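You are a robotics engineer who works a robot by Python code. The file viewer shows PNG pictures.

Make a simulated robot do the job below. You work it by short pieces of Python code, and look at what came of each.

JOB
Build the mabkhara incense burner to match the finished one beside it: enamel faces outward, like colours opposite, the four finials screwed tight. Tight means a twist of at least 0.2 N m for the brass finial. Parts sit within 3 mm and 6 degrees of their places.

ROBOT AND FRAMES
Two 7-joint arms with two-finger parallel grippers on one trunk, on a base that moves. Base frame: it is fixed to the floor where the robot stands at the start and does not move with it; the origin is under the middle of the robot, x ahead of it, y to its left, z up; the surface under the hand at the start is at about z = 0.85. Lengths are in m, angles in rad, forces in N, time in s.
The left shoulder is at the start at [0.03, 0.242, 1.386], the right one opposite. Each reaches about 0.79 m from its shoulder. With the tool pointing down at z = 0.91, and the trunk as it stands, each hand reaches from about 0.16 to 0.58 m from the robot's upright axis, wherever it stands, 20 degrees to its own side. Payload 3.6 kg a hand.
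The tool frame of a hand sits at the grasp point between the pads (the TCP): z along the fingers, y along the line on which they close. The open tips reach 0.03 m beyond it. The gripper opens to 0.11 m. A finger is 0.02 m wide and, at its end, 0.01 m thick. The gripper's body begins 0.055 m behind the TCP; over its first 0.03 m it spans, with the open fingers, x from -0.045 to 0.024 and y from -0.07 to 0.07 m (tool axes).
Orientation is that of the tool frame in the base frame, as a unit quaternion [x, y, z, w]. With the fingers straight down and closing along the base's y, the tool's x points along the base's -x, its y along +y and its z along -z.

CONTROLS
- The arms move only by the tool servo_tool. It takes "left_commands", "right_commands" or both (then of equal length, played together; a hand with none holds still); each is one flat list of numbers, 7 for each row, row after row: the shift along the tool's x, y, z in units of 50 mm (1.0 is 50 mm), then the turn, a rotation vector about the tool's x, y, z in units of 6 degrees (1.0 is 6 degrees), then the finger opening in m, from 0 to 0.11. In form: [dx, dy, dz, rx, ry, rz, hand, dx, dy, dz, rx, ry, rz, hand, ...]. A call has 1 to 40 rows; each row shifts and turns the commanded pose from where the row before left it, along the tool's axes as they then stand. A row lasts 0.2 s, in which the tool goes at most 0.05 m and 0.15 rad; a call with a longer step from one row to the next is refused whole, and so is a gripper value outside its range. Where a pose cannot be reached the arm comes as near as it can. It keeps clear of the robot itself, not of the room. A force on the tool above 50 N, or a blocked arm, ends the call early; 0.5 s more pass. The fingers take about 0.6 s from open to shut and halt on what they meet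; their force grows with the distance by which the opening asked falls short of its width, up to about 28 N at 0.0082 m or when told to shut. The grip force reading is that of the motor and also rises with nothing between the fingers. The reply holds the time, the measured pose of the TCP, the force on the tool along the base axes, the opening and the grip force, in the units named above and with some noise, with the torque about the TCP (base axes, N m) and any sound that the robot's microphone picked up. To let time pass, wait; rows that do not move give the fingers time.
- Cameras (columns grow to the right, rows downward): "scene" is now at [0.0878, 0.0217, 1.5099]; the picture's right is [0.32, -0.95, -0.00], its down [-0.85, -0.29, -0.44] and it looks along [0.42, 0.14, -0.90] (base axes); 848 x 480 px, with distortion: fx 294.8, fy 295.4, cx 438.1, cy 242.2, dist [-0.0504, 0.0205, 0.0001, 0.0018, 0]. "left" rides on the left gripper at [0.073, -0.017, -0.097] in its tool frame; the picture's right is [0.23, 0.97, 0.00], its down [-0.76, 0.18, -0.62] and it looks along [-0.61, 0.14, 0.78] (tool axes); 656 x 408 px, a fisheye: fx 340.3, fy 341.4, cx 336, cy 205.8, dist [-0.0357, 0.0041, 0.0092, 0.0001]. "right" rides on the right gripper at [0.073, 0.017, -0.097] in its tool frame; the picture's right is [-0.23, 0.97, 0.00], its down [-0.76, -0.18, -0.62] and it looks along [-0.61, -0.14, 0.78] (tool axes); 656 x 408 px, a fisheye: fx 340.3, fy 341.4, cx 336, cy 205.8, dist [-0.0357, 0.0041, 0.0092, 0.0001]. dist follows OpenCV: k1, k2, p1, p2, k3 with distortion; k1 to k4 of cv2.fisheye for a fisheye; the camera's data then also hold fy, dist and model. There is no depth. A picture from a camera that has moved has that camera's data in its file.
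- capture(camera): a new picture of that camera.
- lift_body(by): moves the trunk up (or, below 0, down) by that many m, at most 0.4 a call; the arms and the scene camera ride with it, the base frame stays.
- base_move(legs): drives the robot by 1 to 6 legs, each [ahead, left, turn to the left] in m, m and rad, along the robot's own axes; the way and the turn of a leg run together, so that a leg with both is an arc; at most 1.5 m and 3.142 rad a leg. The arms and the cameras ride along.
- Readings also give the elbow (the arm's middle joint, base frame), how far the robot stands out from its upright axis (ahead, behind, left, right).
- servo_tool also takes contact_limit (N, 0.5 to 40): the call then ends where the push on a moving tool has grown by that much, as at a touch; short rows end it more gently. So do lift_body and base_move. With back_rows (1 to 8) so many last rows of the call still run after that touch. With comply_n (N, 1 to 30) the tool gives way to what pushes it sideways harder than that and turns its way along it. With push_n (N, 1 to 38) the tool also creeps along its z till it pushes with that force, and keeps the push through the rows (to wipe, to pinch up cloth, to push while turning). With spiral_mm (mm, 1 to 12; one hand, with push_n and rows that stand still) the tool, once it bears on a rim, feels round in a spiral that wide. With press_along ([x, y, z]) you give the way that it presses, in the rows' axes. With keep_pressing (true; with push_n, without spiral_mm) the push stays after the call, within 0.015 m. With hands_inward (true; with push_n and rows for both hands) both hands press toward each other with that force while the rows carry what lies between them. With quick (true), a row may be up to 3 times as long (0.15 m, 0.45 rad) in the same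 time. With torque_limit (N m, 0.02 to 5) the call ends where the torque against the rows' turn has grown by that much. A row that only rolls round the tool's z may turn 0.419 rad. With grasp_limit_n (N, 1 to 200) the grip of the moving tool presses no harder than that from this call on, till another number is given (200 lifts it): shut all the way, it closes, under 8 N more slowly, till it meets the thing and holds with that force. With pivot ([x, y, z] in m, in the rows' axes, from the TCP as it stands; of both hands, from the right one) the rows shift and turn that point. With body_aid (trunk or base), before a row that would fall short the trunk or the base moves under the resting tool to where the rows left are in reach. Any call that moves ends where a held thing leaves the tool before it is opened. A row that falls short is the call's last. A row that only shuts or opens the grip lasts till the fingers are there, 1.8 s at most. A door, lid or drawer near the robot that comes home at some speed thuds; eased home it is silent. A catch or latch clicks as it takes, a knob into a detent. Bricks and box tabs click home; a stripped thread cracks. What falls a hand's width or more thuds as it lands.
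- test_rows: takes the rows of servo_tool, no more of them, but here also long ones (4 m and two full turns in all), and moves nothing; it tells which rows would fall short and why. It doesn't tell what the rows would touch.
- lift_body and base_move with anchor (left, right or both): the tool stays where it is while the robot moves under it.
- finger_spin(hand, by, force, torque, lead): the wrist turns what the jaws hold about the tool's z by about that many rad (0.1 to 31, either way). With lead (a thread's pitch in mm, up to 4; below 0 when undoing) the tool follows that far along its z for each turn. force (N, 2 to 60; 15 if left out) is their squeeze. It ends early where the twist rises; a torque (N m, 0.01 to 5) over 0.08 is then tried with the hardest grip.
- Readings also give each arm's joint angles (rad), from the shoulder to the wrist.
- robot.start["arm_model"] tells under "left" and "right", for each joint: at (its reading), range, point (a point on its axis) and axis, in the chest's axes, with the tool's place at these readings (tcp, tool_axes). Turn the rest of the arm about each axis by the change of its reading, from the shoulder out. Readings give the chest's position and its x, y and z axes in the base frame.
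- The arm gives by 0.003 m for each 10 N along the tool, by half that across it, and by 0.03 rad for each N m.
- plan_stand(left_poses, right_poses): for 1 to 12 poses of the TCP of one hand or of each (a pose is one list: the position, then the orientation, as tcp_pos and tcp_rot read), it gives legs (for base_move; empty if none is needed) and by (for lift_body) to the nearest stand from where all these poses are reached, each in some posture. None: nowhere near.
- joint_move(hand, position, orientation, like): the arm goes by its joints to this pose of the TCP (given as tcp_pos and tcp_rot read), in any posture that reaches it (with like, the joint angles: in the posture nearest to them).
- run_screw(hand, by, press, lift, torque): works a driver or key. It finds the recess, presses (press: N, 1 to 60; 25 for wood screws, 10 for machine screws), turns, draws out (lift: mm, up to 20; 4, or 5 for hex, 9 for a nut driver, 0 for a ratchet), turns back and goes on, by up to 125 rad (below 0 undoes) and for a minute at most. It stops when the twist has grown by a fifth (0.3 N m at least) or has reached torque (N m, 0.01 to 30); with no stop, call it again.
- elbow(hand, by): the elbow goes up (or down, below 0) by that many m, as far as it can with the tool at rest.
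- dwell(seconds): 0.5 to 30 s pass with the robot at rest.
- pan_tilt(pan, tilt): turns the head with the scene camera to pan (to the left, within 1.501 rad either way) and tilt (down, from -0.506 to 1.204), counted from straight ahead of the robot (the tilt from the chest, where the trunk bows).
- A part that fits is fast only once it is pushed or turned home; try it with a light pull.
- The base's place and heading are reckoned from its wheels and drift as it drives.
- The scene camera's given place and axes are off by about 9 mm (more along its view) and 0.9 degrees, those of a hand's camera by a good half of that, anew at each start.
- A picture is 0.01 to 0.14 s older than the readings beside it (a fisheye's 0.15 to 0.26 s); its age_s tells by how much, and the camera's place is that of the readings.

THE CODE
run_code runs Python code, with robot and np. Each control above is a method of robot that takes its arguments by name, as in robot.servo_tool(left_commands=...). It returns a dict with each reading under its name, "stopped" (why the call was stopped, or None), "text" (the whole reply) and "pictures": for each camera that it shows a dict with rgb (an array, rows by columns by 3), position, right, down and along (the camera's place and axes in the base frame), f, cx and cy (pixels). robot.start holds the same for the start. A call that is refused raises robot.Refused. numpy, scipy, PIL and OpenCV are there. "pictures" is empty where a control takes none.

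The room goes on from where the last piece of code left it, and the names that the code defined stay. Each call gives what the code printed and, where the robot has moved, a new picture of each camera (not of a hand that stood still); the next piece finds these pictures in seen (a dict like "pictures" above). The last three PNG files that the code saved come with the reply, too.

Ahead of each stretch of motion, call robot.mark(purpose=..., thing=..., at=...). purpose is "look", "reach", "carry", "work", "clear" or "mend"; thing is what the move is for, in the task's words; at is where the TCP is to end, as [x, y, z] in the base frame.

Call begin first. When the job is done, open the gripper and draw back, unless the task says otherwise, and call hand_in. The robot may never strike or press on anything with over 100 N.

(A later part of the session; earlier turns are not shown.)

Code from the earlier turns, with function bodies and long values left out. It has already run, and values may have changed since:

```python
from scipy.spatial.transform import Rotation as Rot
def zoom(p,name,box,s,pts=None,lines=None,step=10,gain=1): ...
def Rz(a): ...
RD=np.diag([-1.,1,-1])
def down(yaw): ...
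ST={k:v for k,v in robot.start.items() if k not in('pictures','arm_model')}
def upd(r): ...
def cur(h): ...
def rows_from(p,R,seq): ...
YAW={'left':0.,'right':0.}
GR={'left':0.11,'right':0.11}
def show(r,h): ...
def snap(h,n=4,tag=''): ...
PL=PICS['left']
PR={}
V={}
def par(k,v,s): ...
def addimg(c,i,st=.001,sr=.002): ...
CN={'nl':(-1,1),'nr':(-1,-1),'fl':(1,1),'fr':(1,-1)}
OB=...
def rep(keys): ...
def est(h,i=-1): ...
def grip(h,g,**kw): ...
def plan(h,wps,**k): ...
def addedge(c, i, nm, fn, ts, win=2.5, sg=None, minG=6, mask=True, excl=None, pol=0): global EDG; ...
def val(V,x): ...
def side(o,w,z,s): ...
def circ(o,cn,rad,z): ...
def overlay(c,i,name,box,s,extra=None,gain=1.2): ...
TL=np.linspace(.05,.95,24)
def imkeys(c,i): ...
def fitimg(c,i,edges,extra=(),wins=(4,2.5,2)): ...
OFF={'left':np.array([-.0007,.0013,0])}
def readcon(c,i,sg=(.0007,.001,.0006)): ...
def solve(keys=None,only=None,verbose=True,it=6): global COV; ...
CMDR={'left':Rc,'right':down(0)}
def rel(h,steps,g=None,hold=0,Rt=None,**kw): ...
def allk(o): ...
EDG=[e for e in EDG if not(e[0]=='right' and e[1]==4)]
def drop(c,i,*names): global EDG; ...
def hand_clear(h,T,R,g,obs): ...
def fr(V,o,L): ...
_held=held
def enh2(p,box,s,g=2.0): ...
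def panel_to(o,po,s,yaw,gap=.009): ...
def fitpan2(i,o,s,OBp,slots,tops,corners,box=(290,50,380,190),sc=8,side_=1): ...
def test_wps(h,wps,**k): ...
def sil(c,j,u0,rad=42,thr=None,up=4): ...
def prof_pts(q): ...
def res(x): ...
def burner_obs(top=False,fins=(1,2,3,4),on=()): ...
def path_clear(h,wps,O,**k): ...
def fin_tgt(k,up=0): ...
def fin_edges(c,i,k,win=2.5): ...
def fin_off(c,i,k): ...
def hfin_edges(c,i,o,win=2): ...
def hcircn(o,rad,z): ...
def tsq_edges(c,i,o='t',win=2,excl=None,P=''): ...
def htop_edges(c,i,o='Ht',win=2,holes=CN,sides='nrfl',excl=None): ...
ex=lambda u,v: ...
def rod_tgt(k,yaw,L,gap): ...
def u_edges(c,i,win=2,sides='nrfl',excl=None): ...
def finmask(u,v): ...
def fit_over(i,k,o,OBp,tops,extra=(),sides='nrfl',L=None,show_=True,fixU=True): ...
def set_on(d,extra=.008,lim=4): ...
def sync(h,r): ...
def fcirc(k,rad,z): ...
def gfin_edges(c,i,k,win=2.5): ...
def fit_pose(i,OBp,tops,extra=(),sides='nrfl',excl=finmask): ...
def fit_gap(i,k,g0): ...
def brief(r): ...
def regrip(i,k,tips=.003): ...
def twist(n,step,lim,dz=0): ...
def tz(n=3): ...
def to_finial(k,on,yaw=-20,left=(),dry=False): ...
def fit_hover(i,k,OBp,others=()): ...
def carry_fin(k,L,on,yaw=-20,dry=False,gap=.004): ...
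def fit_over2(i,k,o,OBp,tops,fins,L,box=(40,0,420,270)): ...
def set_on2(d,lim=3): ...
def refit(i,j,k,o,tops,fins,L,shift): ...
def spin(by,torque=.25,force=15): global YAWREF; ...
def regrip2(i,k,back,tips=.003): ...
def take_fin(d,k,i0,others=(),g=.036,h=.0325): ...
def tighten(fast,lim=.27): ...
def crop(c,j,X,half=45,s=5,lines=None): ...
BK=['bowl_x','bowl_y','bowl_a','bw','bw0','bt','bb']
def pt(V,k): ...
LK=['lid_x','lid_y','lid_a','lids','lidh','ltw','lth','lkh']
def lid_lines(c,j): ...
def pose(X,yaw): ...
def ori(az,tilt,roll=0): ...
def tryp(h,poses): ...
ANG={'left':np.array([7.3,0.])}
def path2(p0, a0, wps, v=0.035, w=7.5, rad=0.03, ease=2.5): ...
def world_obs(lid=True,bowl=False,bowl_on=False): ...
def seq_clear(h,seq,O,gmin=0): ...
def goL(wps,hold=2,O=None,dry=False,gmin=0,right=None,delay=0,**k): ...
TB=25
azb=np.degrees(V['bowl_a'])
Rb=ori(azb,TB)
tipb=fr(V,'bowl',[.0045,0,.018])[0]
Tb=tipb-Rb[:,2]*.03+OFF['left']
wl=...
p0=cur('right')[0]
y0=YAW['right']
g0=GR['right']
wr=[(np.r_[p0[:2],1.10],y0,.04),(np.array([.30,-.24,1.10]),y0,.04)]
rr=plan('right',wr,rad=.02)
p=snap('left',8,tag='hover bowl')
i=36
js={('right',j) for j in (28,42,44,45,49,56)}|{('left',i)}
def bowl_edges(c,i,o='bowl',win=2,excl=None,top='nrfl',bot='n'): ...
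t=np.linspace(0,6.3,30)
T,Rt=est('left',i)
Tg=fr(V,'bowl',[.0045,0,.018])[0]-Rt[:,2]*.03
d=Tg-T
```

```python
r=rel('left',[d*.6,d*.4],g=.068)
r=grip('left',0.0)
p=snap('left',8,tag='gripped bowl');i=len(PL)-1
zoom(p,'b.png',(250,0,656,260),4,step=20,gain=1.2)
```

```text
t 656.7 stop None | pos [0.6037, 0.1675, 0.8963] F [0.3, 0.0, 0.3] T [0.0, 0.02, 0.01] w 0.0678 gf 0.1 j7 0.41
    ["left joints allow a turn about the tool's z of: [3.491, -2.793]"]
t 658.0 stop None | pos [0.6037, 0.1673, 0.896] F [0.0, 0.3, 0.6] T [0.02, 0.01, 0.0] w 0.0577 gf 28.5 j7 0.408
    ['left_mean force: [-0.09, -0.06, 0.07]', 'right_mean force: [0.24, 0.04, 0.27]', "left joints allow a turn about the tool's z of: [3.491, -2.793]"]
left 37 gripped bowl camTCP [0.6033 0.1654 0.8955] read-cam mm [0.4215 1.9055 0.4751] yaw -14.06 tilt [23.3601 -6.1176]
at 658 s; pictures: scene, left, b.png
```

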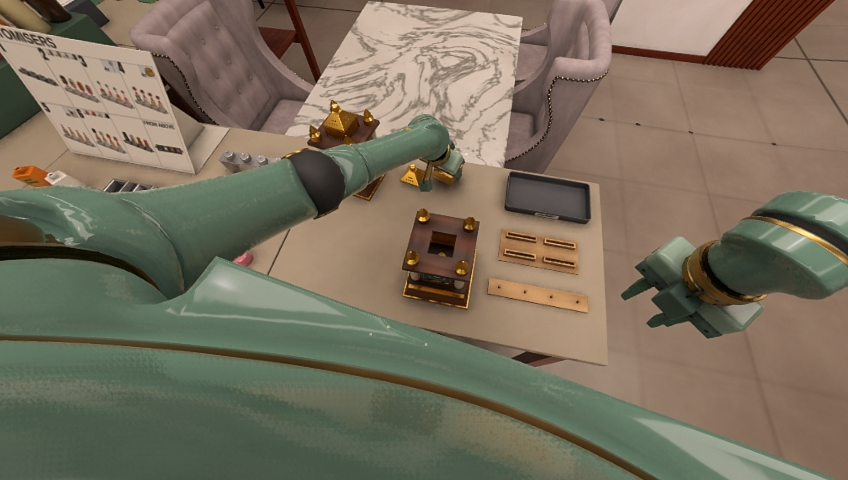

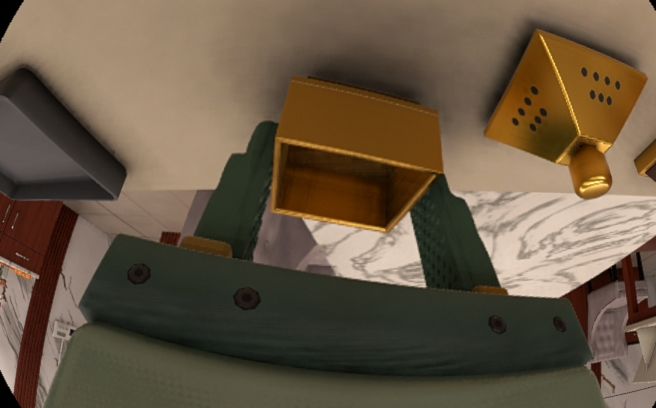

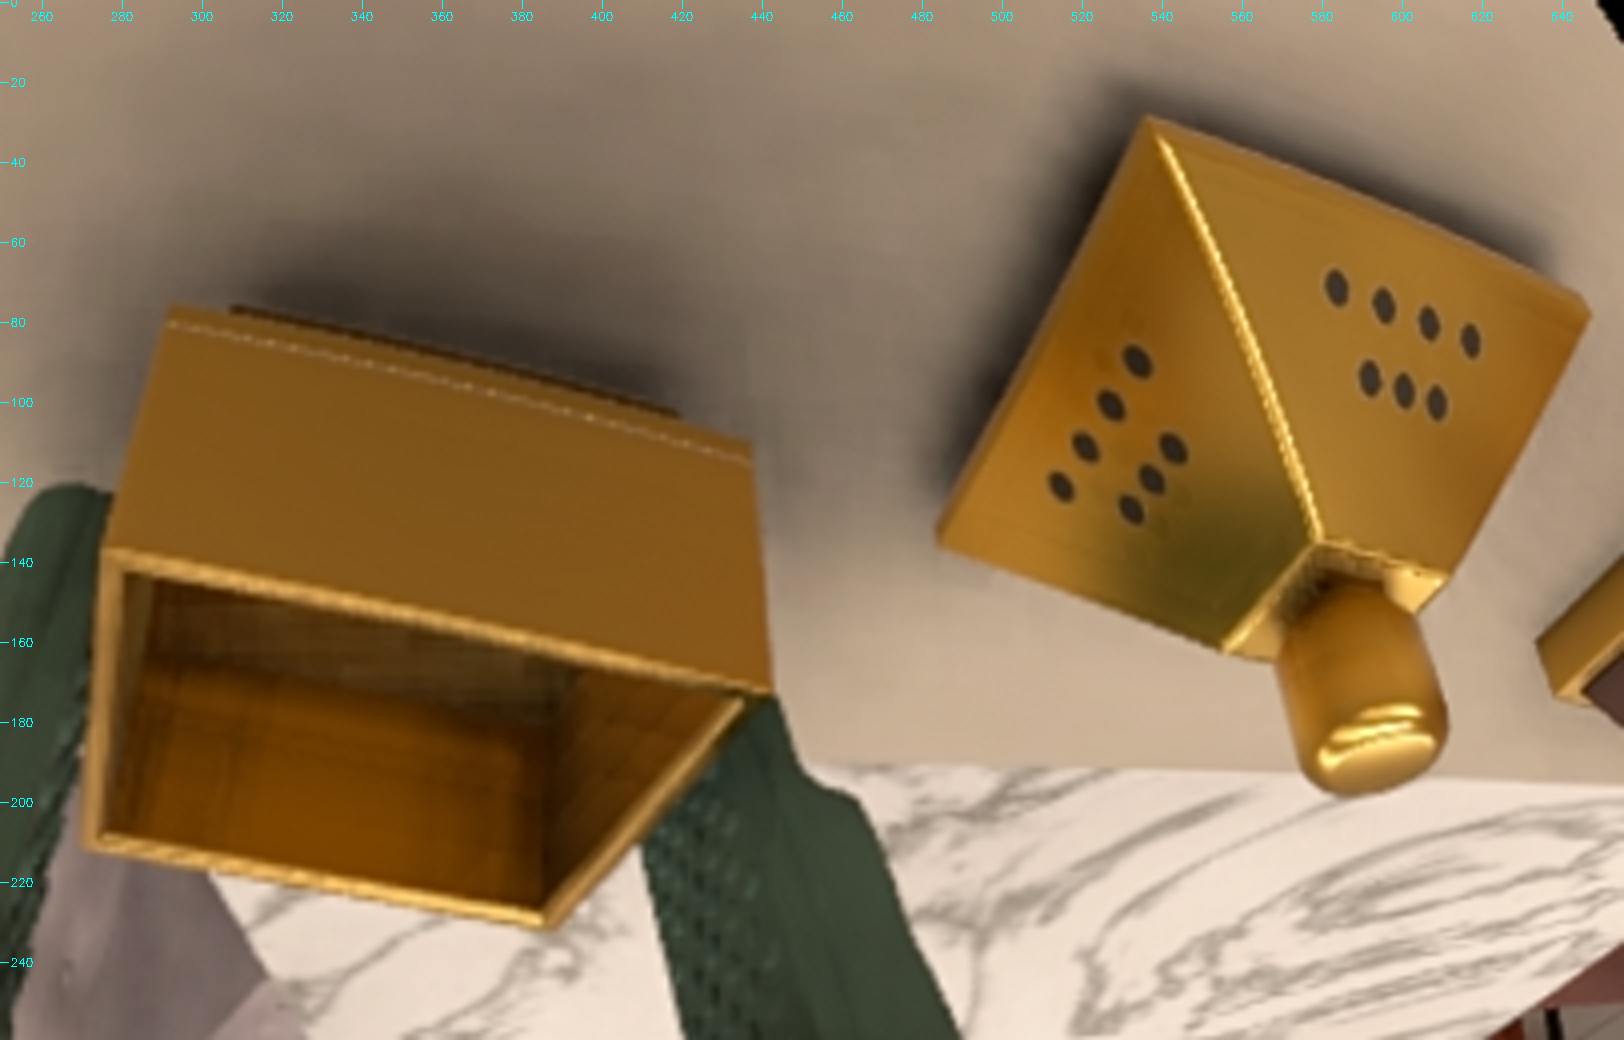

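```python
_pt7=pt
def pt(V,k):
    if k.startswith('wf_'): s=CN[k[3:]];return fr(V,'bowl',[s[0]*V['bf'],s[1]*V['bf'],0])[0]
    return _pt7(V,k)
par('bf',.023,.003)
i=37;addimg('left',i,.0016,.002);readcon('left',i,sg=(.001,.001,.001))
# the bowl may have been nudged by the jaws: keep picture 36 for the lid only
OB[('left',36)]={k:v for k,v in OB[('left',36)].items()}
OB[('left',i)]={'wt_nr':(275.3,136),'wt_nl':(443,172.5),'wt_fl':(387.5,232),'wt_fr':(269.7,211.5),'wb_nr':(292.3,75.3),'wb_nl':(437.5,110.3),'wf_nr':(307,75.7),'wf_nl':(420,103),
 'lid_nr':(537.5,33),'lid_nl':(647.3,77.7),'lid_fr':(484,135.5),'lt_nr':(579.7,134.3),'lt_nl':(611.5,144),'lt_fr':(554.7,162)}
js|={('left',37)};PR['bw']=(.0291,.0003)
ks=LK+BK+['bf']+imkeys('left',36)+imkeys('left',37)
solve(ks,only=js)
for w in (2,1.5):
    bowl_edges('left',i,win=w,top='nrf',bot='');solve(ks,only=js)
rep(LK+BK+['bf']+imkeys('left',i))
T,Rt=est('left',i);X=Rt.T@(fr(V,'bowl',[0,0,0])[0]-T);Ro=Rot.from_matrix(Rt.T@Rz(np.degrees(V['bowl_a']))@RD.T).as_rotvec();print(X*1000,np.degrees(Ro))
_held('Hb',X[0],X[1],X[2],(.0005,.0005,.0005),(.01,.01,.01))
for j in range(3): V[f'Hb_r{j}']=float(Ro[j]);PR[f'Hb_r{j}']=(float(Ro[j]),.005)
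def hbowl_edges(i,win=2):
    bowl_edges('left',i,o='Hb',win=win,top='nrf',bot='')
    addedge('left',i,'Hbfoot',side('Hb','bf',0,'n'),TL,1.2)
    for k in ('nr','nl'):
        s=np.array(CN[k]);addedge('left',i,'Hbv'+k,lambda V,t,s=s:fr(V,'Hb',np.c_[np.full(len(t),s[0]*V['bw']),np.full(len(t),s[1]*V['bw']),V['bb']+t*(V['bt']-V['bb'])]),np.linspace(.1,.9,8),win)
hbowl_edges(i);solve(allk('Hb'),only={('left',i)});rep(allk('Hb'));drop('left',i,'Hb') 
overlay('left',i,'a.png',(250,0,656,260),4,extra=[('H',side('Hb','bf',0,s)(V,np.linspace(0,1,5))) for s in 'nrl']+[('w',circ('lid',None,.008,z)(V,t)) for z in(.036,.0455)]+[('w',circ('lid',None,.006,.0475)(V,t))])
```

```text
rms 0.81 med 0.41 prior chi2 13.0
rms 0.81 med 0.41 prior chi2 14.0
rms 0.81 med 0.41 prior chi2 15.3
lid_x=579.08±0.35  lid_y=254.98±0.27  lid_a=-3.74±0.17  lids=28.78±0.12  lidh=7.81±0.42  ltw=8.79±0.08  lth=31.91±0.35  lkh=46.52±0.38  bowl_x=613.93±0.36  bowl_y=164.85±0.15  bowl_a=-14.12±0.10  bw=29.07±0.08  bw0=29.00±0.11  bt=38.22±0.27  bb=8.25±0.35  bf=23.87±0.17  left#37_t0=1.55±0.24  left#37_t1=1.78±0.16  left#37_t2=-0.39±0.23  left#37_r0=0.04±0.08  left#37_r1=0.18±0.08  left#37_r2=-0.09±0.09
[10.0668  0.1896 44.2807] [-0.2876 24.7424  0.0403]
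rms 0.85 med 0.43 prior chi2 1.6
Hb_X=9.86±0.08  Hb_Y=0.30±0.09  Hb_Z=44.36±0.11  Hb_r0=-0.52±0.16  Hb_r1=24.55±0.09  Hb_r2=-0.11±0.11
at 658 s; pictures: a.png
```

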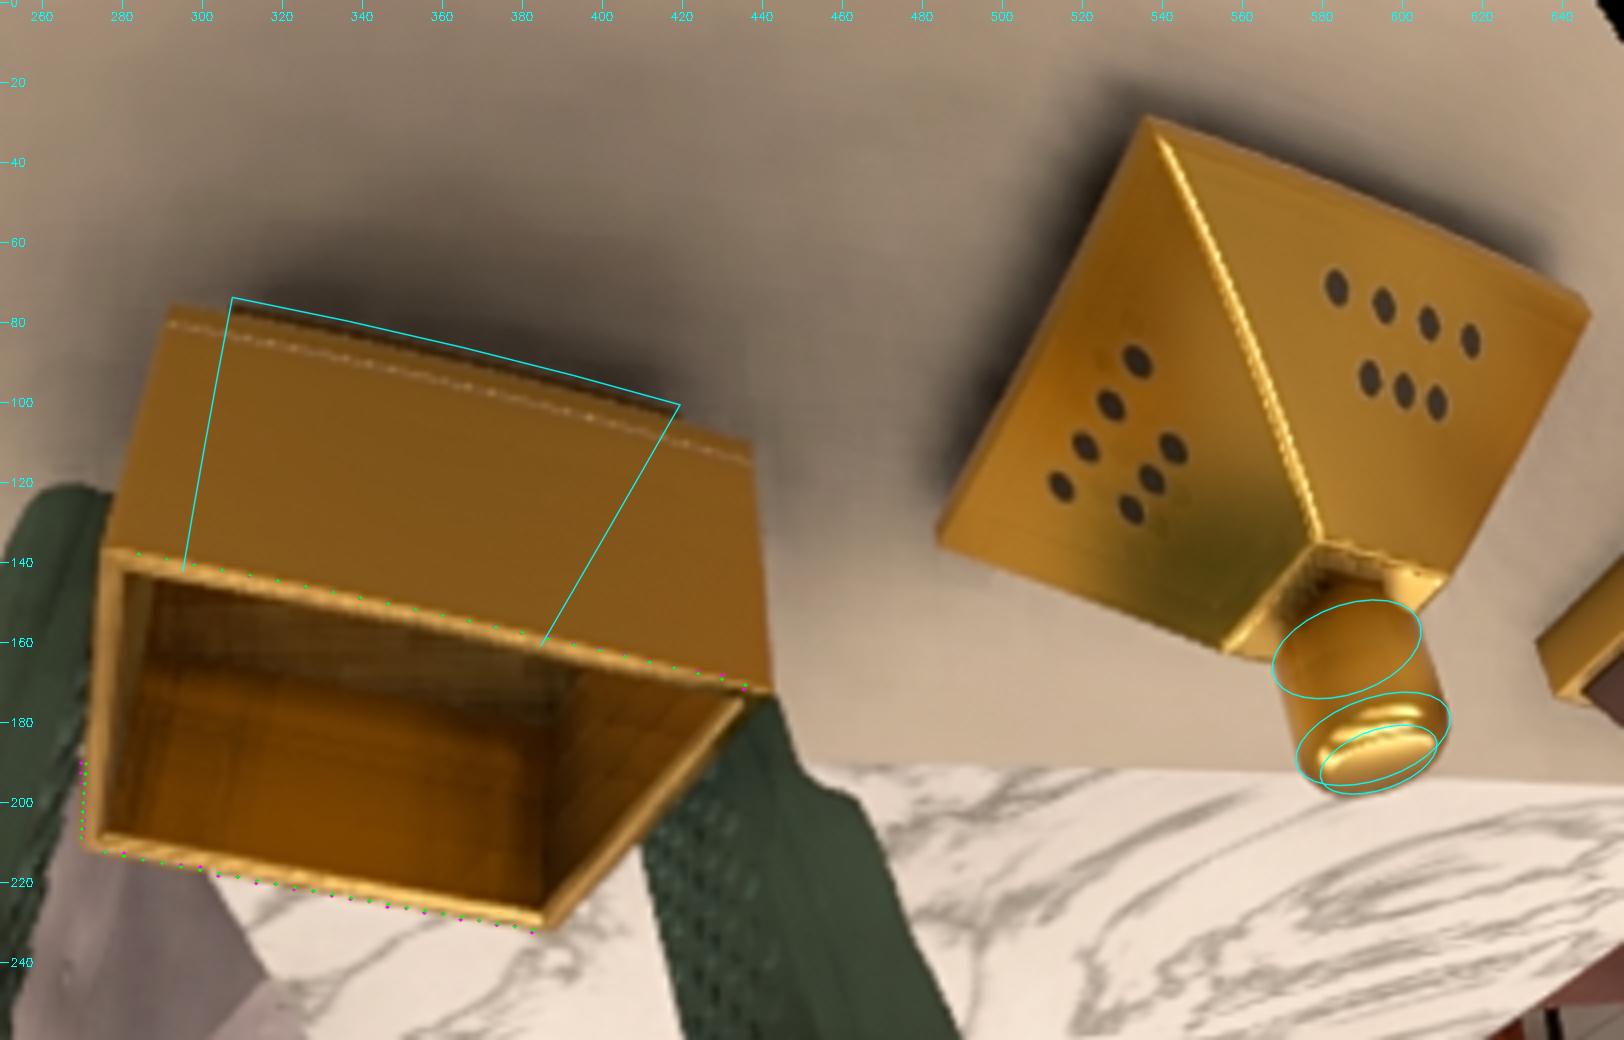

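```python
def azt(R):
    y=R[:,1];az=np.degrees(np.arctan2(-y[0],y[1]));z=Rz(-az)@R[:,2];return az,np.degrees(np.arctan2(z[0],-z[2])),np.degrees(np.arcsin(y[2]))
T,Rt=est('left',37);print('in-hand tilt',azt(Rt))
Xb=np.array([V['Hb_X'],V['Hb_Y'],V['Hb_Z']]);azu=np.degrees(V['U_a']);Ru=ori(azu,TB)
Tu=fr(V,'U',[0,0,V['tt']+.005])[0]-Ru@Xb+OFF['left'];print(Tu)
p0=cur('left')[0]
wl=[(p0+[-.004,0,.05],(azb,TB),0),(np.array([.535,.165,1.09]),(azb+4,TB),0),(np.array([.44,.13,1.122]),(0,TB),0),(np.r_[Tu[:2],1.12],(azu,TB),0),(Tu,(azu,TB),0)]
O=world_obs()
seq=path2(p0,ANG['left'],wl,v=.03,rad=.025)
print(seq_clear('left',[(q,Q,.058) for q,Q,g in seq],O))
def held_clear(seq,Xb,Lpts,O):
    best={}
    for q,Q,g in seq:
        c=q+Q@Xb;az=azt(Q)[0];P=Lpts@Rz(az).T+c
        for nm,(X,r) in O.items():
            d=np.linalg.norm(P[:,None]-X[None],axis=2).min()-r;best[nm]=min(best.get(nm,9),d)
    return sorted((float(round(d*1000,1)),k) for k,d in best.items())[:5]
g_=np.linspace(-1,1,9);Lb=np.array([[x*w,y*w,z] for x in g_ for y in g_ for w,z in((.024,0),(.029,.008),(.029,.038))])
print(held_clear(seq,Xb,Lb,O))
goL(wl+[(Tu-[0,0,.013],(azu,TB),0)],dry=True,v=.03,rad=.025)
```

```text
in-hand tilt (np.float64(-14.146390688518979), np.float64(24.7427618589674), np.float64(-0.2873310452109691))
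[0.3218 0.09   1.0559]
[(15.8, 'Fnr', 'fin-'), (15.9, 'Fnl', 'fin+'), (18.3, 'Fnl', 'tip+'), (18.3, 'Fnr', 'tip-'), (21.6, 'Ffl', 'tip+'), (25.6, 'lid', 'tip+'), (27.7, 'Ffr', 'tip-'), (31.0, 'lid', 'fin+')]
[(10.9, 'Ffl'), (11.3, 'Fnl'), (11.7, 'Ffr'), (12.1, 'Fnr'), (20.5, 'rodfl')]
every row is in reach
at 658 s; pictures: scene
```

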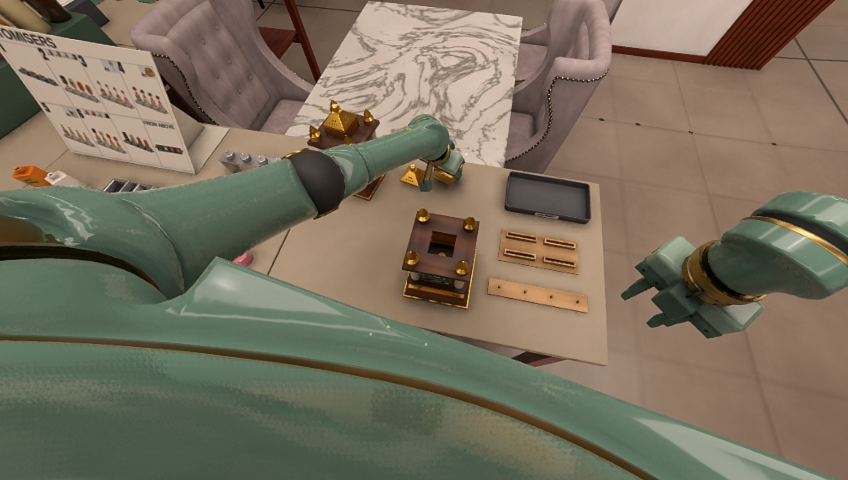

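```python
robot.mark(purpose='carry',thing='brass bowl',at=[float(Tu[0]),float(Tu[1]),float(Tu[2]-.0125)])
r=goL(wl,v=.03,rad=.025,hold=3)
print(ST['left_elbow'],ST['left_joint angles'])
p=snap('left',8,tag='bowl over hole');i=len(PL)-1
zoom(p,'a.png',(0,0,656,408),2,step=50,gain=1.2);zoom(p,'b.png',(230,0,500,260),5,step=20,gain=1.4)
```

```text
t 662.5 stop None | pos [0.323, 0.0908, 1.0582] F [-0.1, 0.2, -2.3] T [-0.01, 0.03, 0.0] w 0.0577 gf 27.8 j7 2.525
    ['left_mean force: [-0.27, 0.01, -1.3]', 'right_mean force: [-0.17, -0.34, -0.42]', "left joints allow a turn about the tool's z of: [5.76, -1.396]"]
[0.2372, 0.3711, 1.1935] [0.84, 0.506, -1.447, 2.267, 1.304, -2.321, 2.525]
left 38 bowl over hole camTCP [0.3213 0.0907 1.0579] read-cam mm [1.7125 0.1174 0.3481] yaw 7.21 tilt [23.938   2.8211]
at 663 s; pictures: scene, left, a.png, b.png
```

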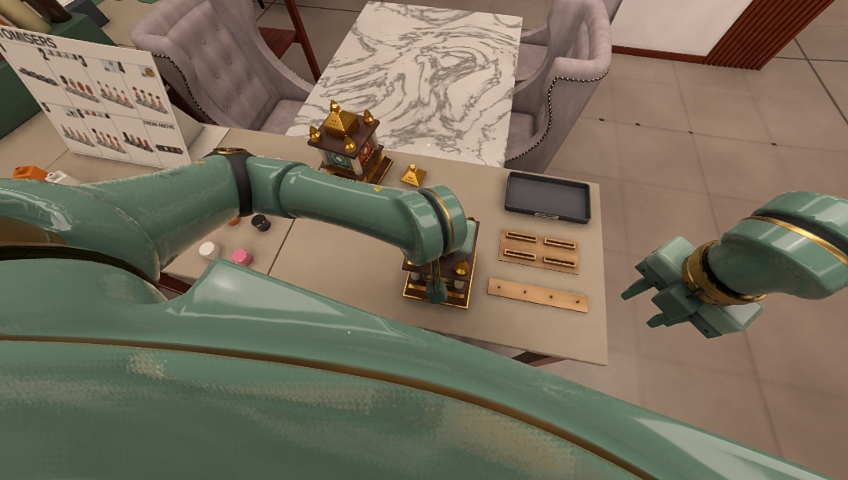

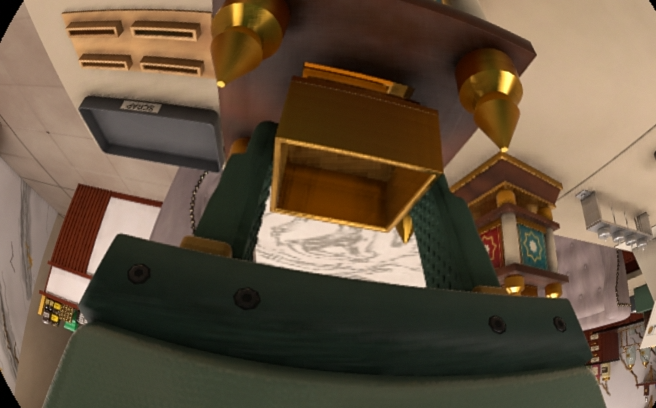

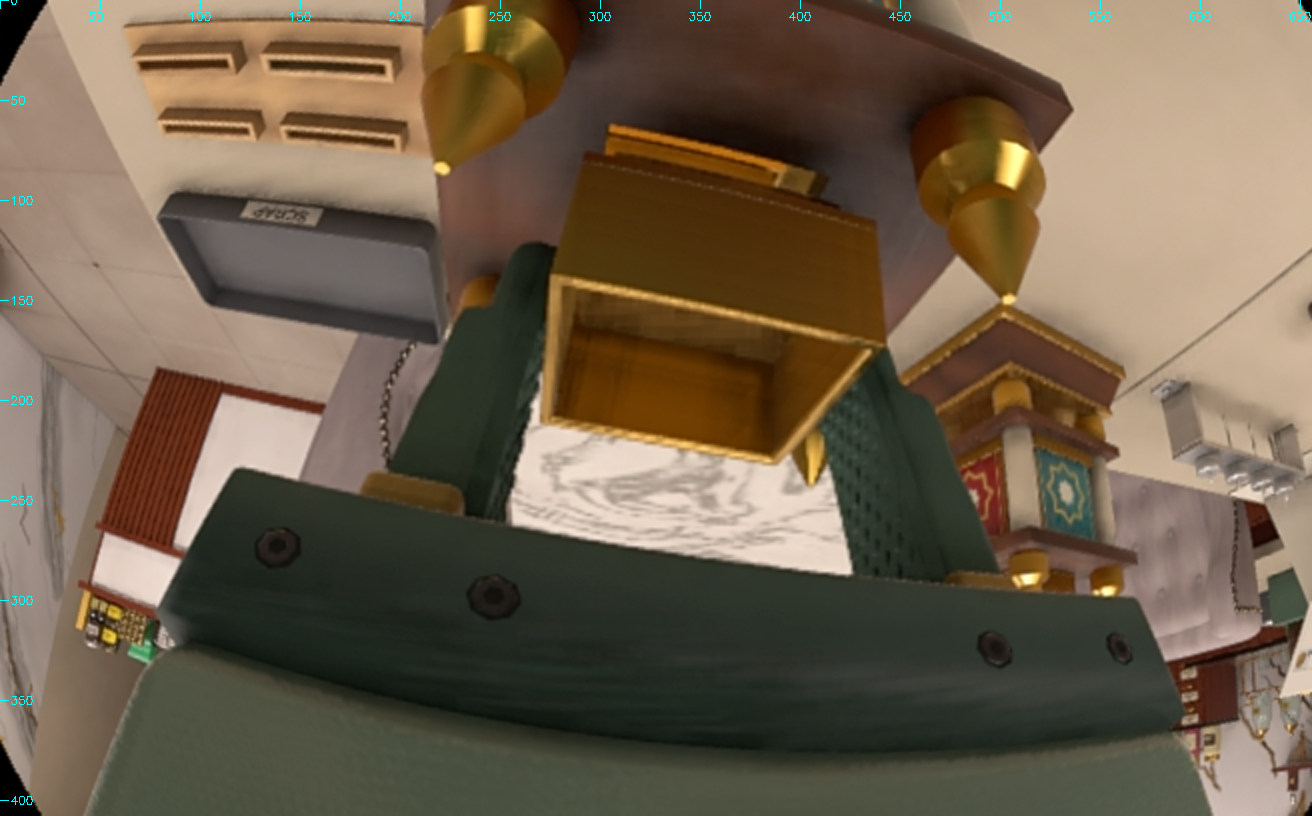

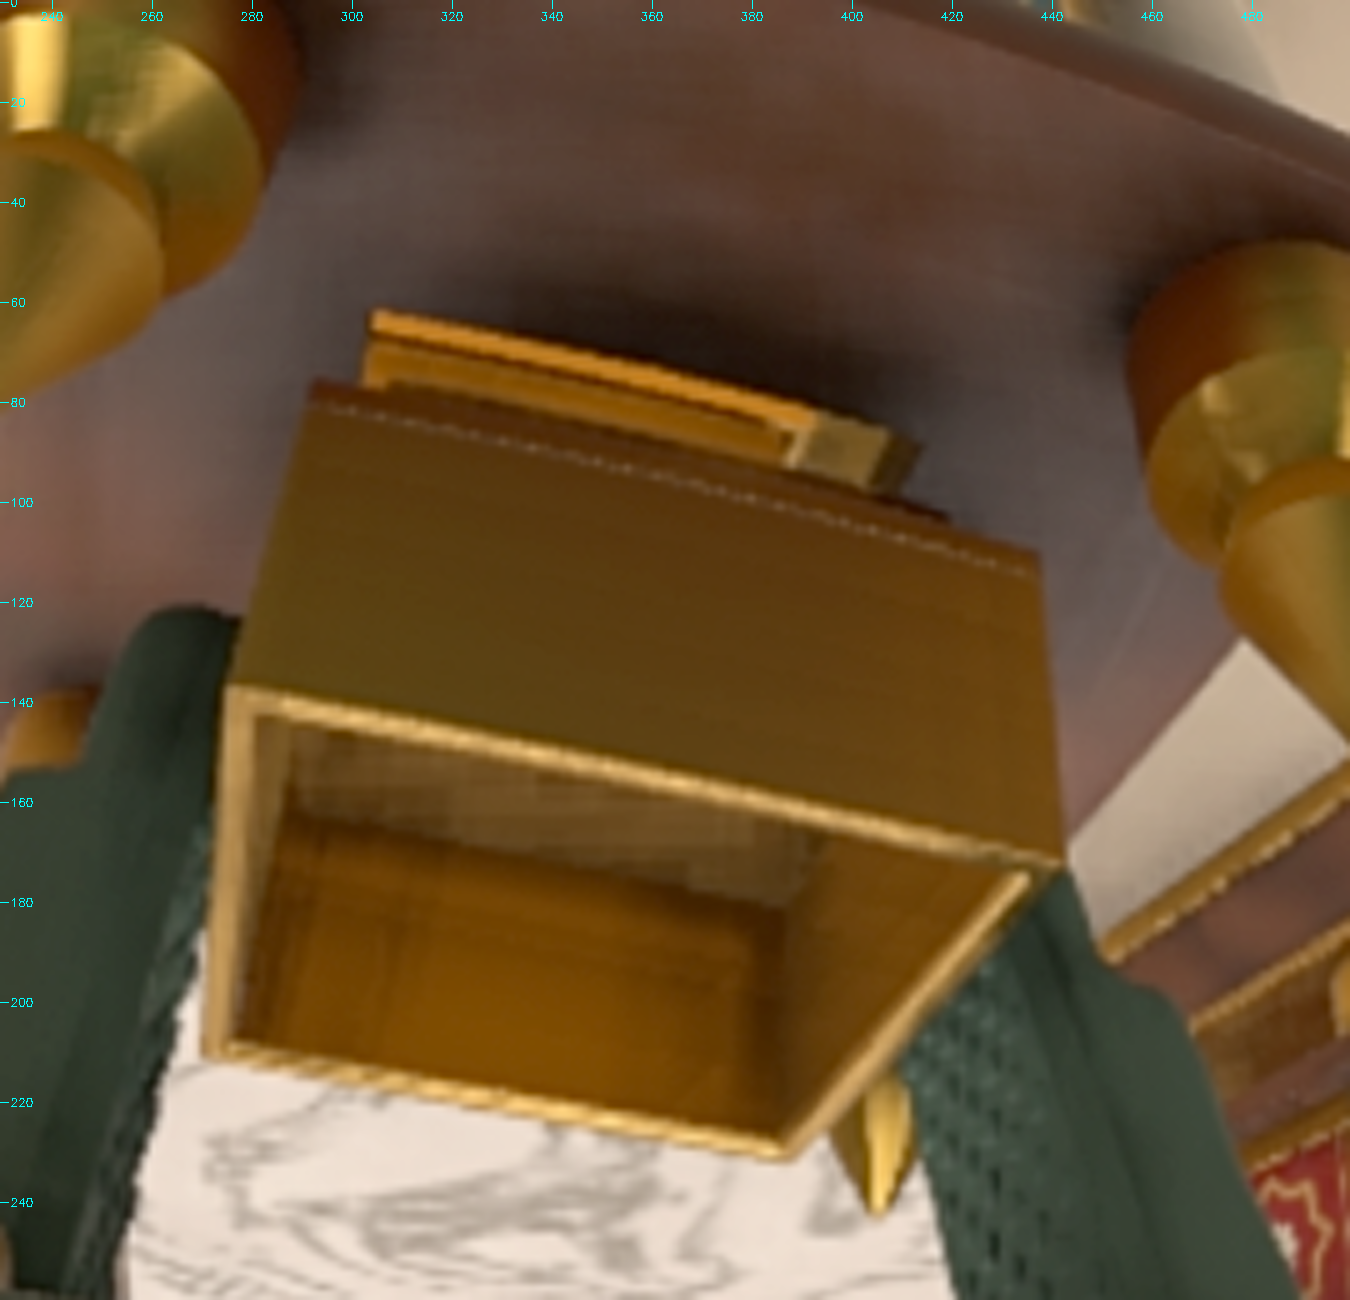

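```python
_pt8=pt
def pt(V,k):
    if k.startswith('uq_'): s=CN[k[3:]];return fr(V,'U',[s[0]*V['tq'],s[1]*V['tq'],V['tt']])[0]
    if k.startswith('ut_'): s=CN[k[3:]];return fr(V,'U',[s[0]*V['ts'],s[1]*V['ts'],V['tt']])[0]
    return _pt8(V,k)
i=38;addimg('left',i,.002,.002);readcon('left',i,sg=(.002,.002,.001))
for k in CN: V[f'G{k}_g']=.0003;V[f'G{k}_dx']=V[f'G{k}_dy']=0.
OB[('left',i)]={'gt_nr':(220.7,84),'gt_nl':(504,149.3),'gt_fl':(405.3,242),'uq_nr':(304.3,61.3),'uq_nl':(415,88.5),'ut_nl':(536.3,55)}
solve(imkeys('left',i),only={('left',i)})
def e(w):
    addedge('left',i,'Un',side('U','ts','tt','n'),TL,w);addedge('left',i,'Uqn',side('U','tq','tt','n'),TL,w)
    addedge('left',i,'Ul',side('U','ts','tt','l'),np.linspace(0,1,60),w,excl=lambda u,v:not((440<u<478 and v>125)or(u>520 and v<75)))
    addedge('left',i,'Ur',side('U','ts','tt','r'),np.linspace(0,1,60),w,excl=lambda u,v:not(88<v<150))
    for f in('nr','nl'): gfin_edges('left',i,f,w)
fitimg('left',i,e,wins=(2.5,2,2))
# the bowl in hand, by its corners
HBP={(-1,-1,'bw','bt'):(275.3,136),(-1,1,'bw','bt'):(443,172.5),(1,1,'bw','bt'):(387.5,232),(1,-1,'bw','bt'):(269.7,211.5),(-1,-1,'bw','bb'):(292.3,75.3),(-1,1,'bw','bb'):(437.5,110.3),(-1,-1,'bf',0):(307,75.7),(-1,1,'bf',0):(419.7,102.7)}
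def hpoints(c,i,o,P,sg=.4):
    EDG[:]=[e for e in EDG if not(e[0]==c and e[1]==i and e[2]==o+'pts')]
    f=lambda V:np.repeat(fr(V,o,np.array([[a*val(V,w),b*val(V,w),val(V,z)] for a,b,w,z in P])),2,0)
    EDG.append((c,i,o+'pts',f,np.repeat(np.array(list(P.values()),float),2,0),np.tile(np.eye(2),(len(P),1)),sg))
hpoints('left',i,'Hb',HBP)
for q in('Hb_X','Hb_Y','Hb_Z'): PR[q]=(V[q],.001)
PR['bb']=(.0078,.001);PR['bt']=(.038,.001);PR['bf']=(.0237,.0005);PR['bw']=(.02905,.0001)
for w in (1.5,1.5):
    bowl_edges('left',i,o='Hb',win=w,top='nrf',bot='');solve(allk('Hb')+['bb','bt','bf','bw'],only={('left',i)})
rep(allk('Hb')+['bb','bt','bf','bw'])
def sq_off(i,o,w,z,tw,tz):
    T,Rt=est('left',i);F=np.array([T+Rt@fr(V,o,[s[0]*w,s[1]*w,z])[0] for s in CN.values()]);H=np.array([fr(V,'U',[s[0]*w,s[1]*w,tz])[0] for s in CN.values()])
    D=H-F;r=(F-F.mean(0))[:,:2];ang=(r[:,0]*D[:,1]-r[:,1]*D[:,0]).sum()/(r**2).sum();print(list(CN),D*1000,'\nmean',D.mean(0)*1000,'yaw',np.degrees(ang));return D.mean(0),ang
d,ang=sq_off(i,'Hb',V['bf'],0,V['tq'],V['tt'])
overlay('left',i,'a.png',(200,0,550,260),4,extra=[('w',side('U','tq','tt',s)(V,np.linspace(0,1,5))) for s in 'rl'])
```

```text
rms 0.6 med 0.49 prior chi2 0.8
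rms 0.61 med 0.36 prior chi2 2.2
rms 0.62 med 0.39 prior chi2 2.2
left#38_t0=0.64±0.06  left#38_t1=0.41±0.04  left#38_t2=0.14±0.06  left#38_r0=0.05±0.04  left#38_r1=-0.11±0.06  left#38_r2=-0.11±0.04
T [ 321.9298   91.0891 1057.99  ] read-T [ 1.0702 -0.2891  0.21  ]
rms 0.62 med 0.39 prior chi2 3.4
rms 0.65 med 0.39 prior chi2 3.7
Hb_X=9.49±0.23  Hb_Y=0.05±0.09  Hb_Z=43.22±0.47  Hb_r0=-0.25±0.13  Hb_r1=24.75±0.09  Hb_r2=0.22±0.09  bb=7.21±0.23  bt=37.00±0.21  bf=23.86±0.12  bw=29.11±0.09
['nl', 'nr', 'fl', 'fr'] [[ 0.5471 -2.1357 -8.2481]
 [ 0.7731 -2.1077 -8.1645]
 [ 0.5194 -1.9093 -8.4488]
 [ 0.7454 -1.8812 -8.3653]] 
mean [ 0.6463 -2.0085 -8.3067] yaw 0.2736882099688586
at 663 s; pictures: a.png
```

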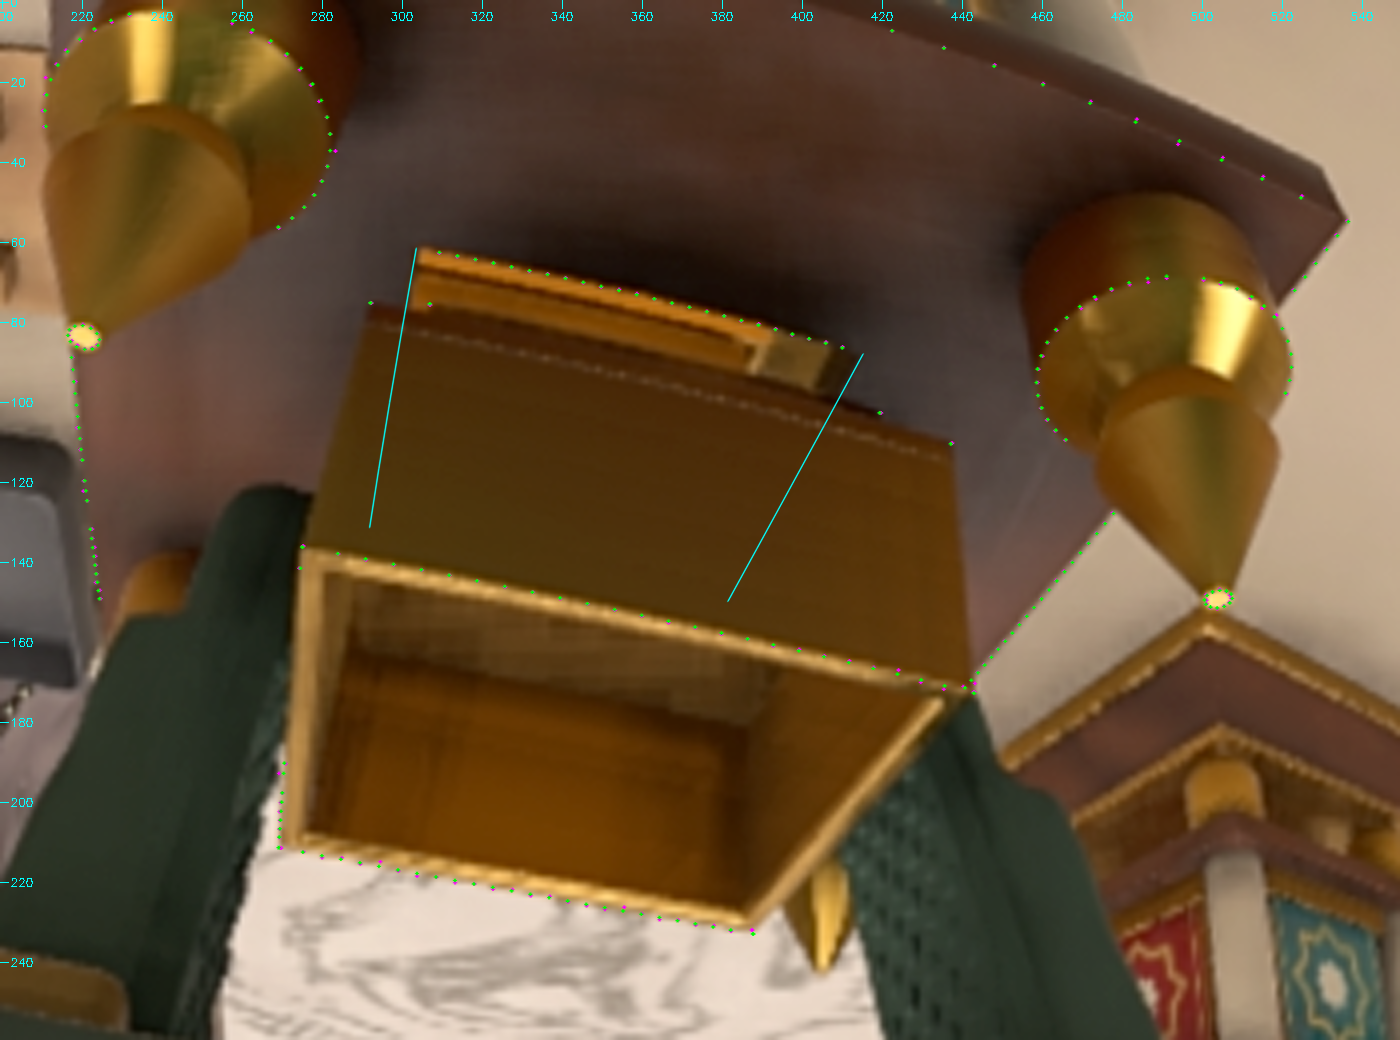

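```python
def lower_in(d,depth,lim=4):
    p0=cur('left')[0];gap=-d[2];a=gap-.0015
    steps=[[d[0],d[1],-a*.35],[0,0,-a*.35],[0,0,-a*.3]]+[[0,0,-.002]]*int(np.ceil((.0015+depth+.003)/.002))
    r=rel('left',steps,contact_limit=lim,hold=1)
    m=cur('left')[0]-p0;print('moved',m*1000,'depth',(-m[2]-gap)*1000);return r
r=lower_in(d,.0072)
p=snap('left',8,tag='bowl down');i=len(PL)-1
zoom(p,'b.png',(200,0,550,260),4,step=20,gain=1.4)
```

```text
t 665.0 stop stopped in row 10 (left hand): the force on the tool changed by as much as was asked; the commanded pose now lies on the row's line, as far along as the tool got | pos [0.3231, 0.0883, 1.0411] F [-0.4, 0.7, -1.3] T [0.02, 0.03, 0.0] w 0.0577 gf 27.9 j7 2.473
    ["left joints allow a turn about the tool's z of: [5.934, -1.571]", "stopped in row 10 (left hand): the force on the tool changed by as much as was asked; the commanded pose now lies on the row's line, as far along as the tool got"]
moved [  0.1  -2.5 -17.1] depth 8.793326413314206
left 39 bowl down camTCP [0.3227 0.0873 1.0428] read-cam mm [ 0.3904  1.0249 -1.6938] yaw 7.25 tilt [23.9739  2.9502]
at 665 s; pictures: scene, left, b.png
```

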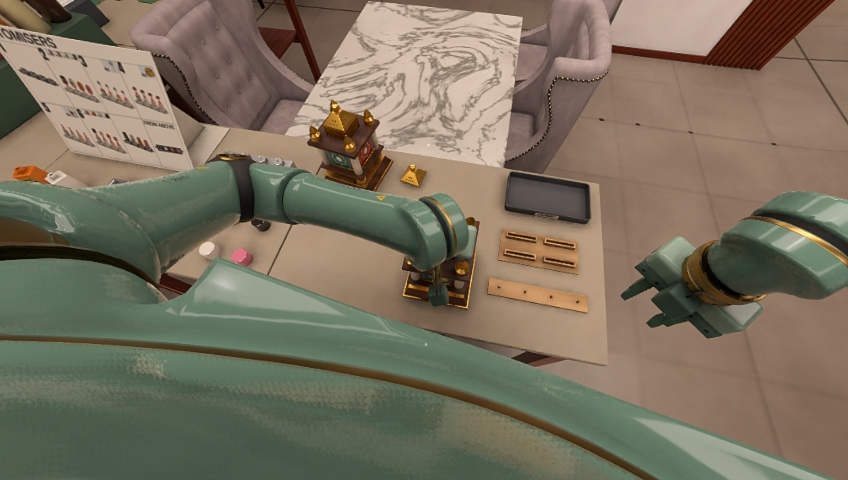

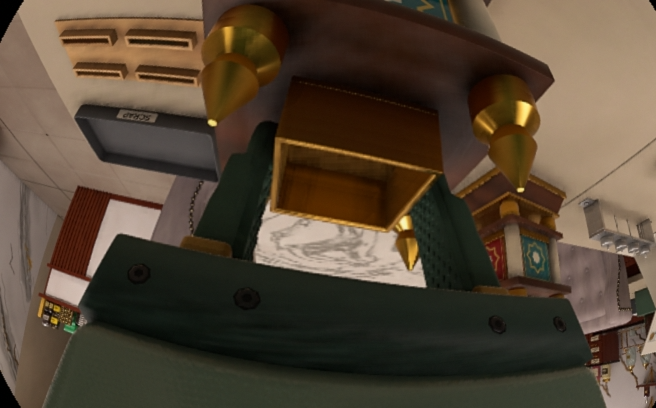

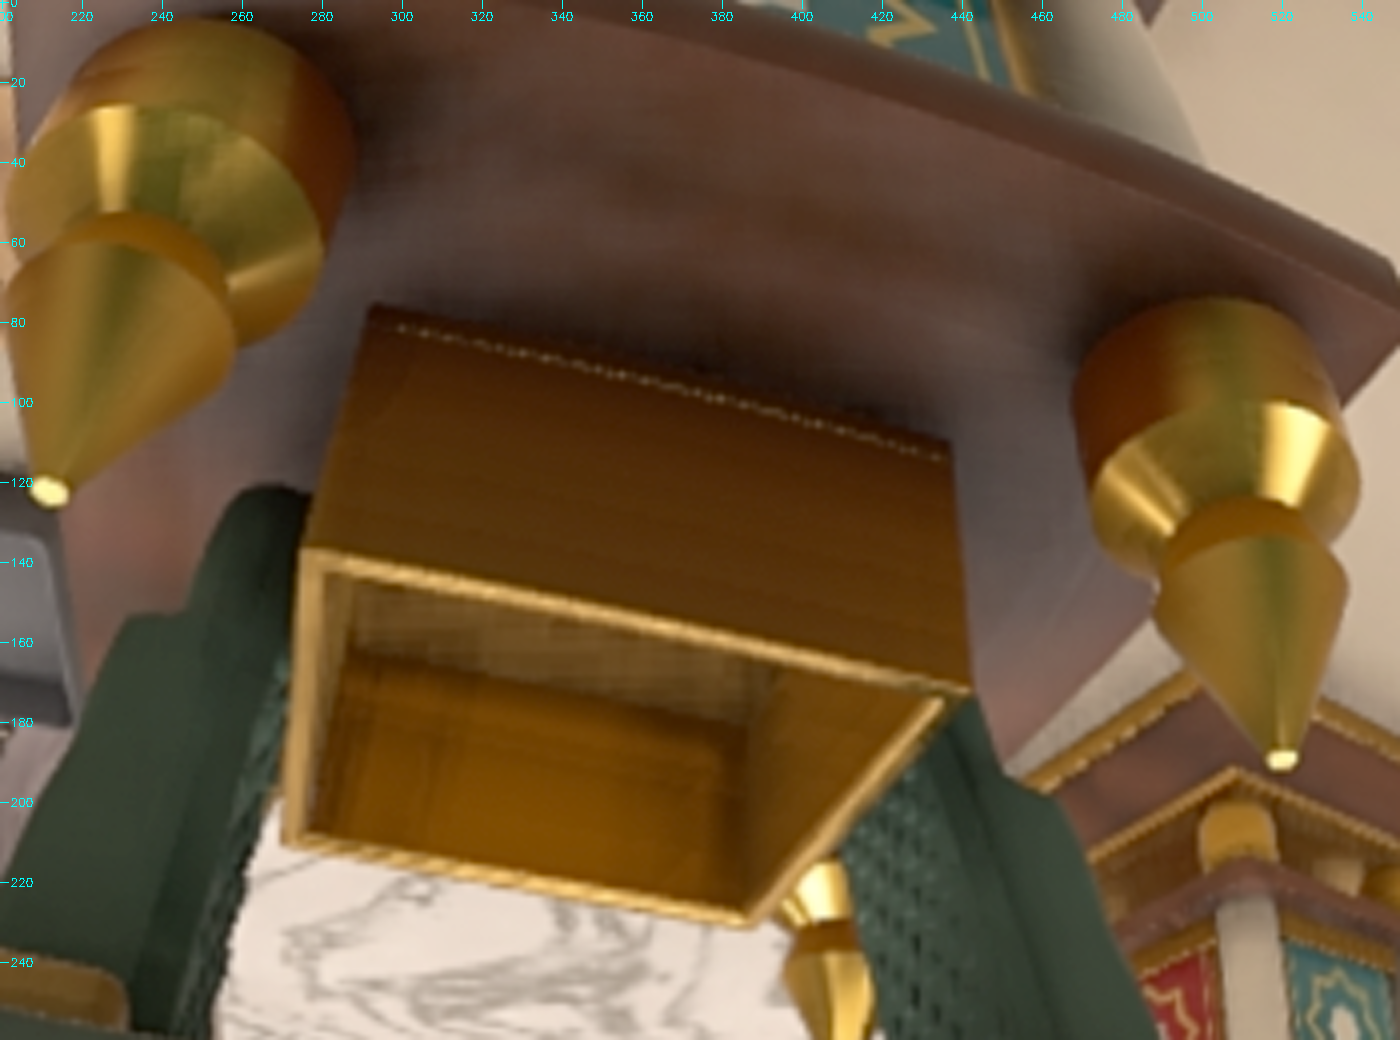

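```python
i=39;addimg('left',i,.002,.002);readcon('left',i,sg=(.002,.002,.001))
OB[('left',i)]={'gt_nr':(211.7,122.3),'gt_nl':(520,189.3),'gt_fl':(409.5,269.5),'ut_nl':(553.5,78.5)}
solve(imkeys('left',i),only={('left',i)})
def e(w):
    addedge('left',i,'Un',side('U','ts','tt','n'),TL,w)
    for f in('nr','nl'): gfin_edges('left',i,f,w)
fitimg('left',i,e,wins=(2.5,2,2))
dd,ang=sq_off(i,'Hb',V['bw'],V['bb'],V['tq'],V['tt'])
TLd=10;azl=np.degrees(V['lid_a']);Rl=ori(azl,TLd)
Tl=fr(V,'lid',[.0011,0,.0345])[0]-Rl[:,2]*.03+OFF['left'];print(Tl)
p0=cur('left')[0];a0=tuple(ANG['left'])
wl=[(np.r_[p0[:2],1.112],a0,.072),(np.array([.45,.18,1.112]),(2,19),.072),(Tl+[-.012,-.006,.10],(azl,TLd),.034),(Tl+[0,0,.045],(azl,TLd),.034),(Tl+[0,0,.011],(azl,TLd),.034)]
g0=GR['left'];GR['left']=.072
goL(wl+[(Tl,(azl,TLd),.034)],O=world_obs(lid=False,bowl_on=True),dry=True,rad=.025);GR['left']=g0
```

```text
rms 1.31 med 0.4 prior chi2 1.4
rms 0.86 med 0.64 prior chi2 2.6
rms 0.87 med 0.62 prior chi2 2.5
left#39_t0=0.83±0.06  left#39_t1=1.29±0.04  left#39_t2=-0.47±0.08  left#39_r0=-0.05±0.06  left#39_r1=0.06±0.08  left#39_r2=-0.14±0.07
T [ 323.5352   88.5699 1042.3225] read-T [-0.4352 -0.2699 -1.2225]
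['nl', 'nr', 'fl', 'fr'] [[-0.9644  0.3606  0.1547]
 [-0.6991  0.3934  0.2976]
 [-0.9973  0.6262  0.0387]
 [-0.732   0.659   0.1815]] 
mean [-0.8482  0.5098  0.1681] yaw 0.26326506236612796
[0.5743 0.2566 0.9147]
16 [(6.5, 'bowlon', 'tip+'), (7.5, 'bowlon', 'fin+'), (7.9, 'bowlon', 'tip-'), (8.8, 'bowlon', 'fin-'), (15.0, 'Fnr', 'fin-'), (17.0, 'model', 'upper'), (17.2, 'model', 'body'), (22.2, 'Ffl', 'tip+')]
every row is in reach
at 665 s; pictures: scene
```

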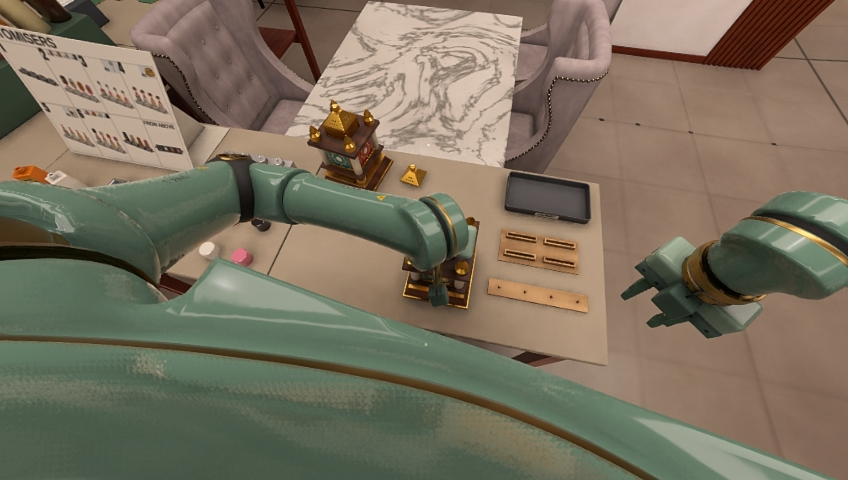

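```python
robot.mark(purpose='clear',thing='brass bowl',at=[float(p0[0]),float(p0[1]),1.112])
grip('left',.072)
robot.mark(purpose='reach',thing='pierced lid',at=list(map(float,Tl)))
r=goL(wl,hold=3,rad=.025)
print(ST['left_elbow'],ST['left_joint angles'])
p=snap('left',8,tag='hover lid');i=len(PL)-1
zoom(p,'a.png',(0,0,656,408),2,step=50,gain=1.2);zoom(p,'b.png',(230,20,450,240),6,step=10,gain=1.2)
```

```text
t 665.5 stop None | pos [0.3211, 0.0871, 1.0423] F [-0.6, -0.6, -0.6] T [-0.02, 0.01, 0.03] w 0.0716 gf 0.1 j7 2.477
    ['left_mean force: [-0.24, 0.66, -0.68]', 'right_mean force: [-0.21, 0.21, -0.29]', "left joints allow a turn about the tool's z of: [5.934, -1.571]"]
t 669.4 stop None | pos [0.5743, 0.2575, 0.9244] F [0.6, 0.4, -0.7] T [-0.01, -0.01, -0.01] w 0.0336 gf 0.2 j7 0.635
    ['left_mean force: [-0.06, 0.32, -0.1]', 'right_mean force: [-0.15, -0.09, 0.18]', "left joints allow a turn about the tool's z of: [3.665, -2.443]"]
[0.2729, 0.3213, 1.2073] [0.906, 0.333, -0.969, 0.749, 1.229, -1.335, 0.635]
left 40 hover lid camTCP [0.5752 0.2562 0.924 ] read-cam mm [-0.9018  1.2594  0.4335] yaw -3.54 tilt [10.1741 -0.9915]
at 669 s; pictures: scene, left, a.png, b.png
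```

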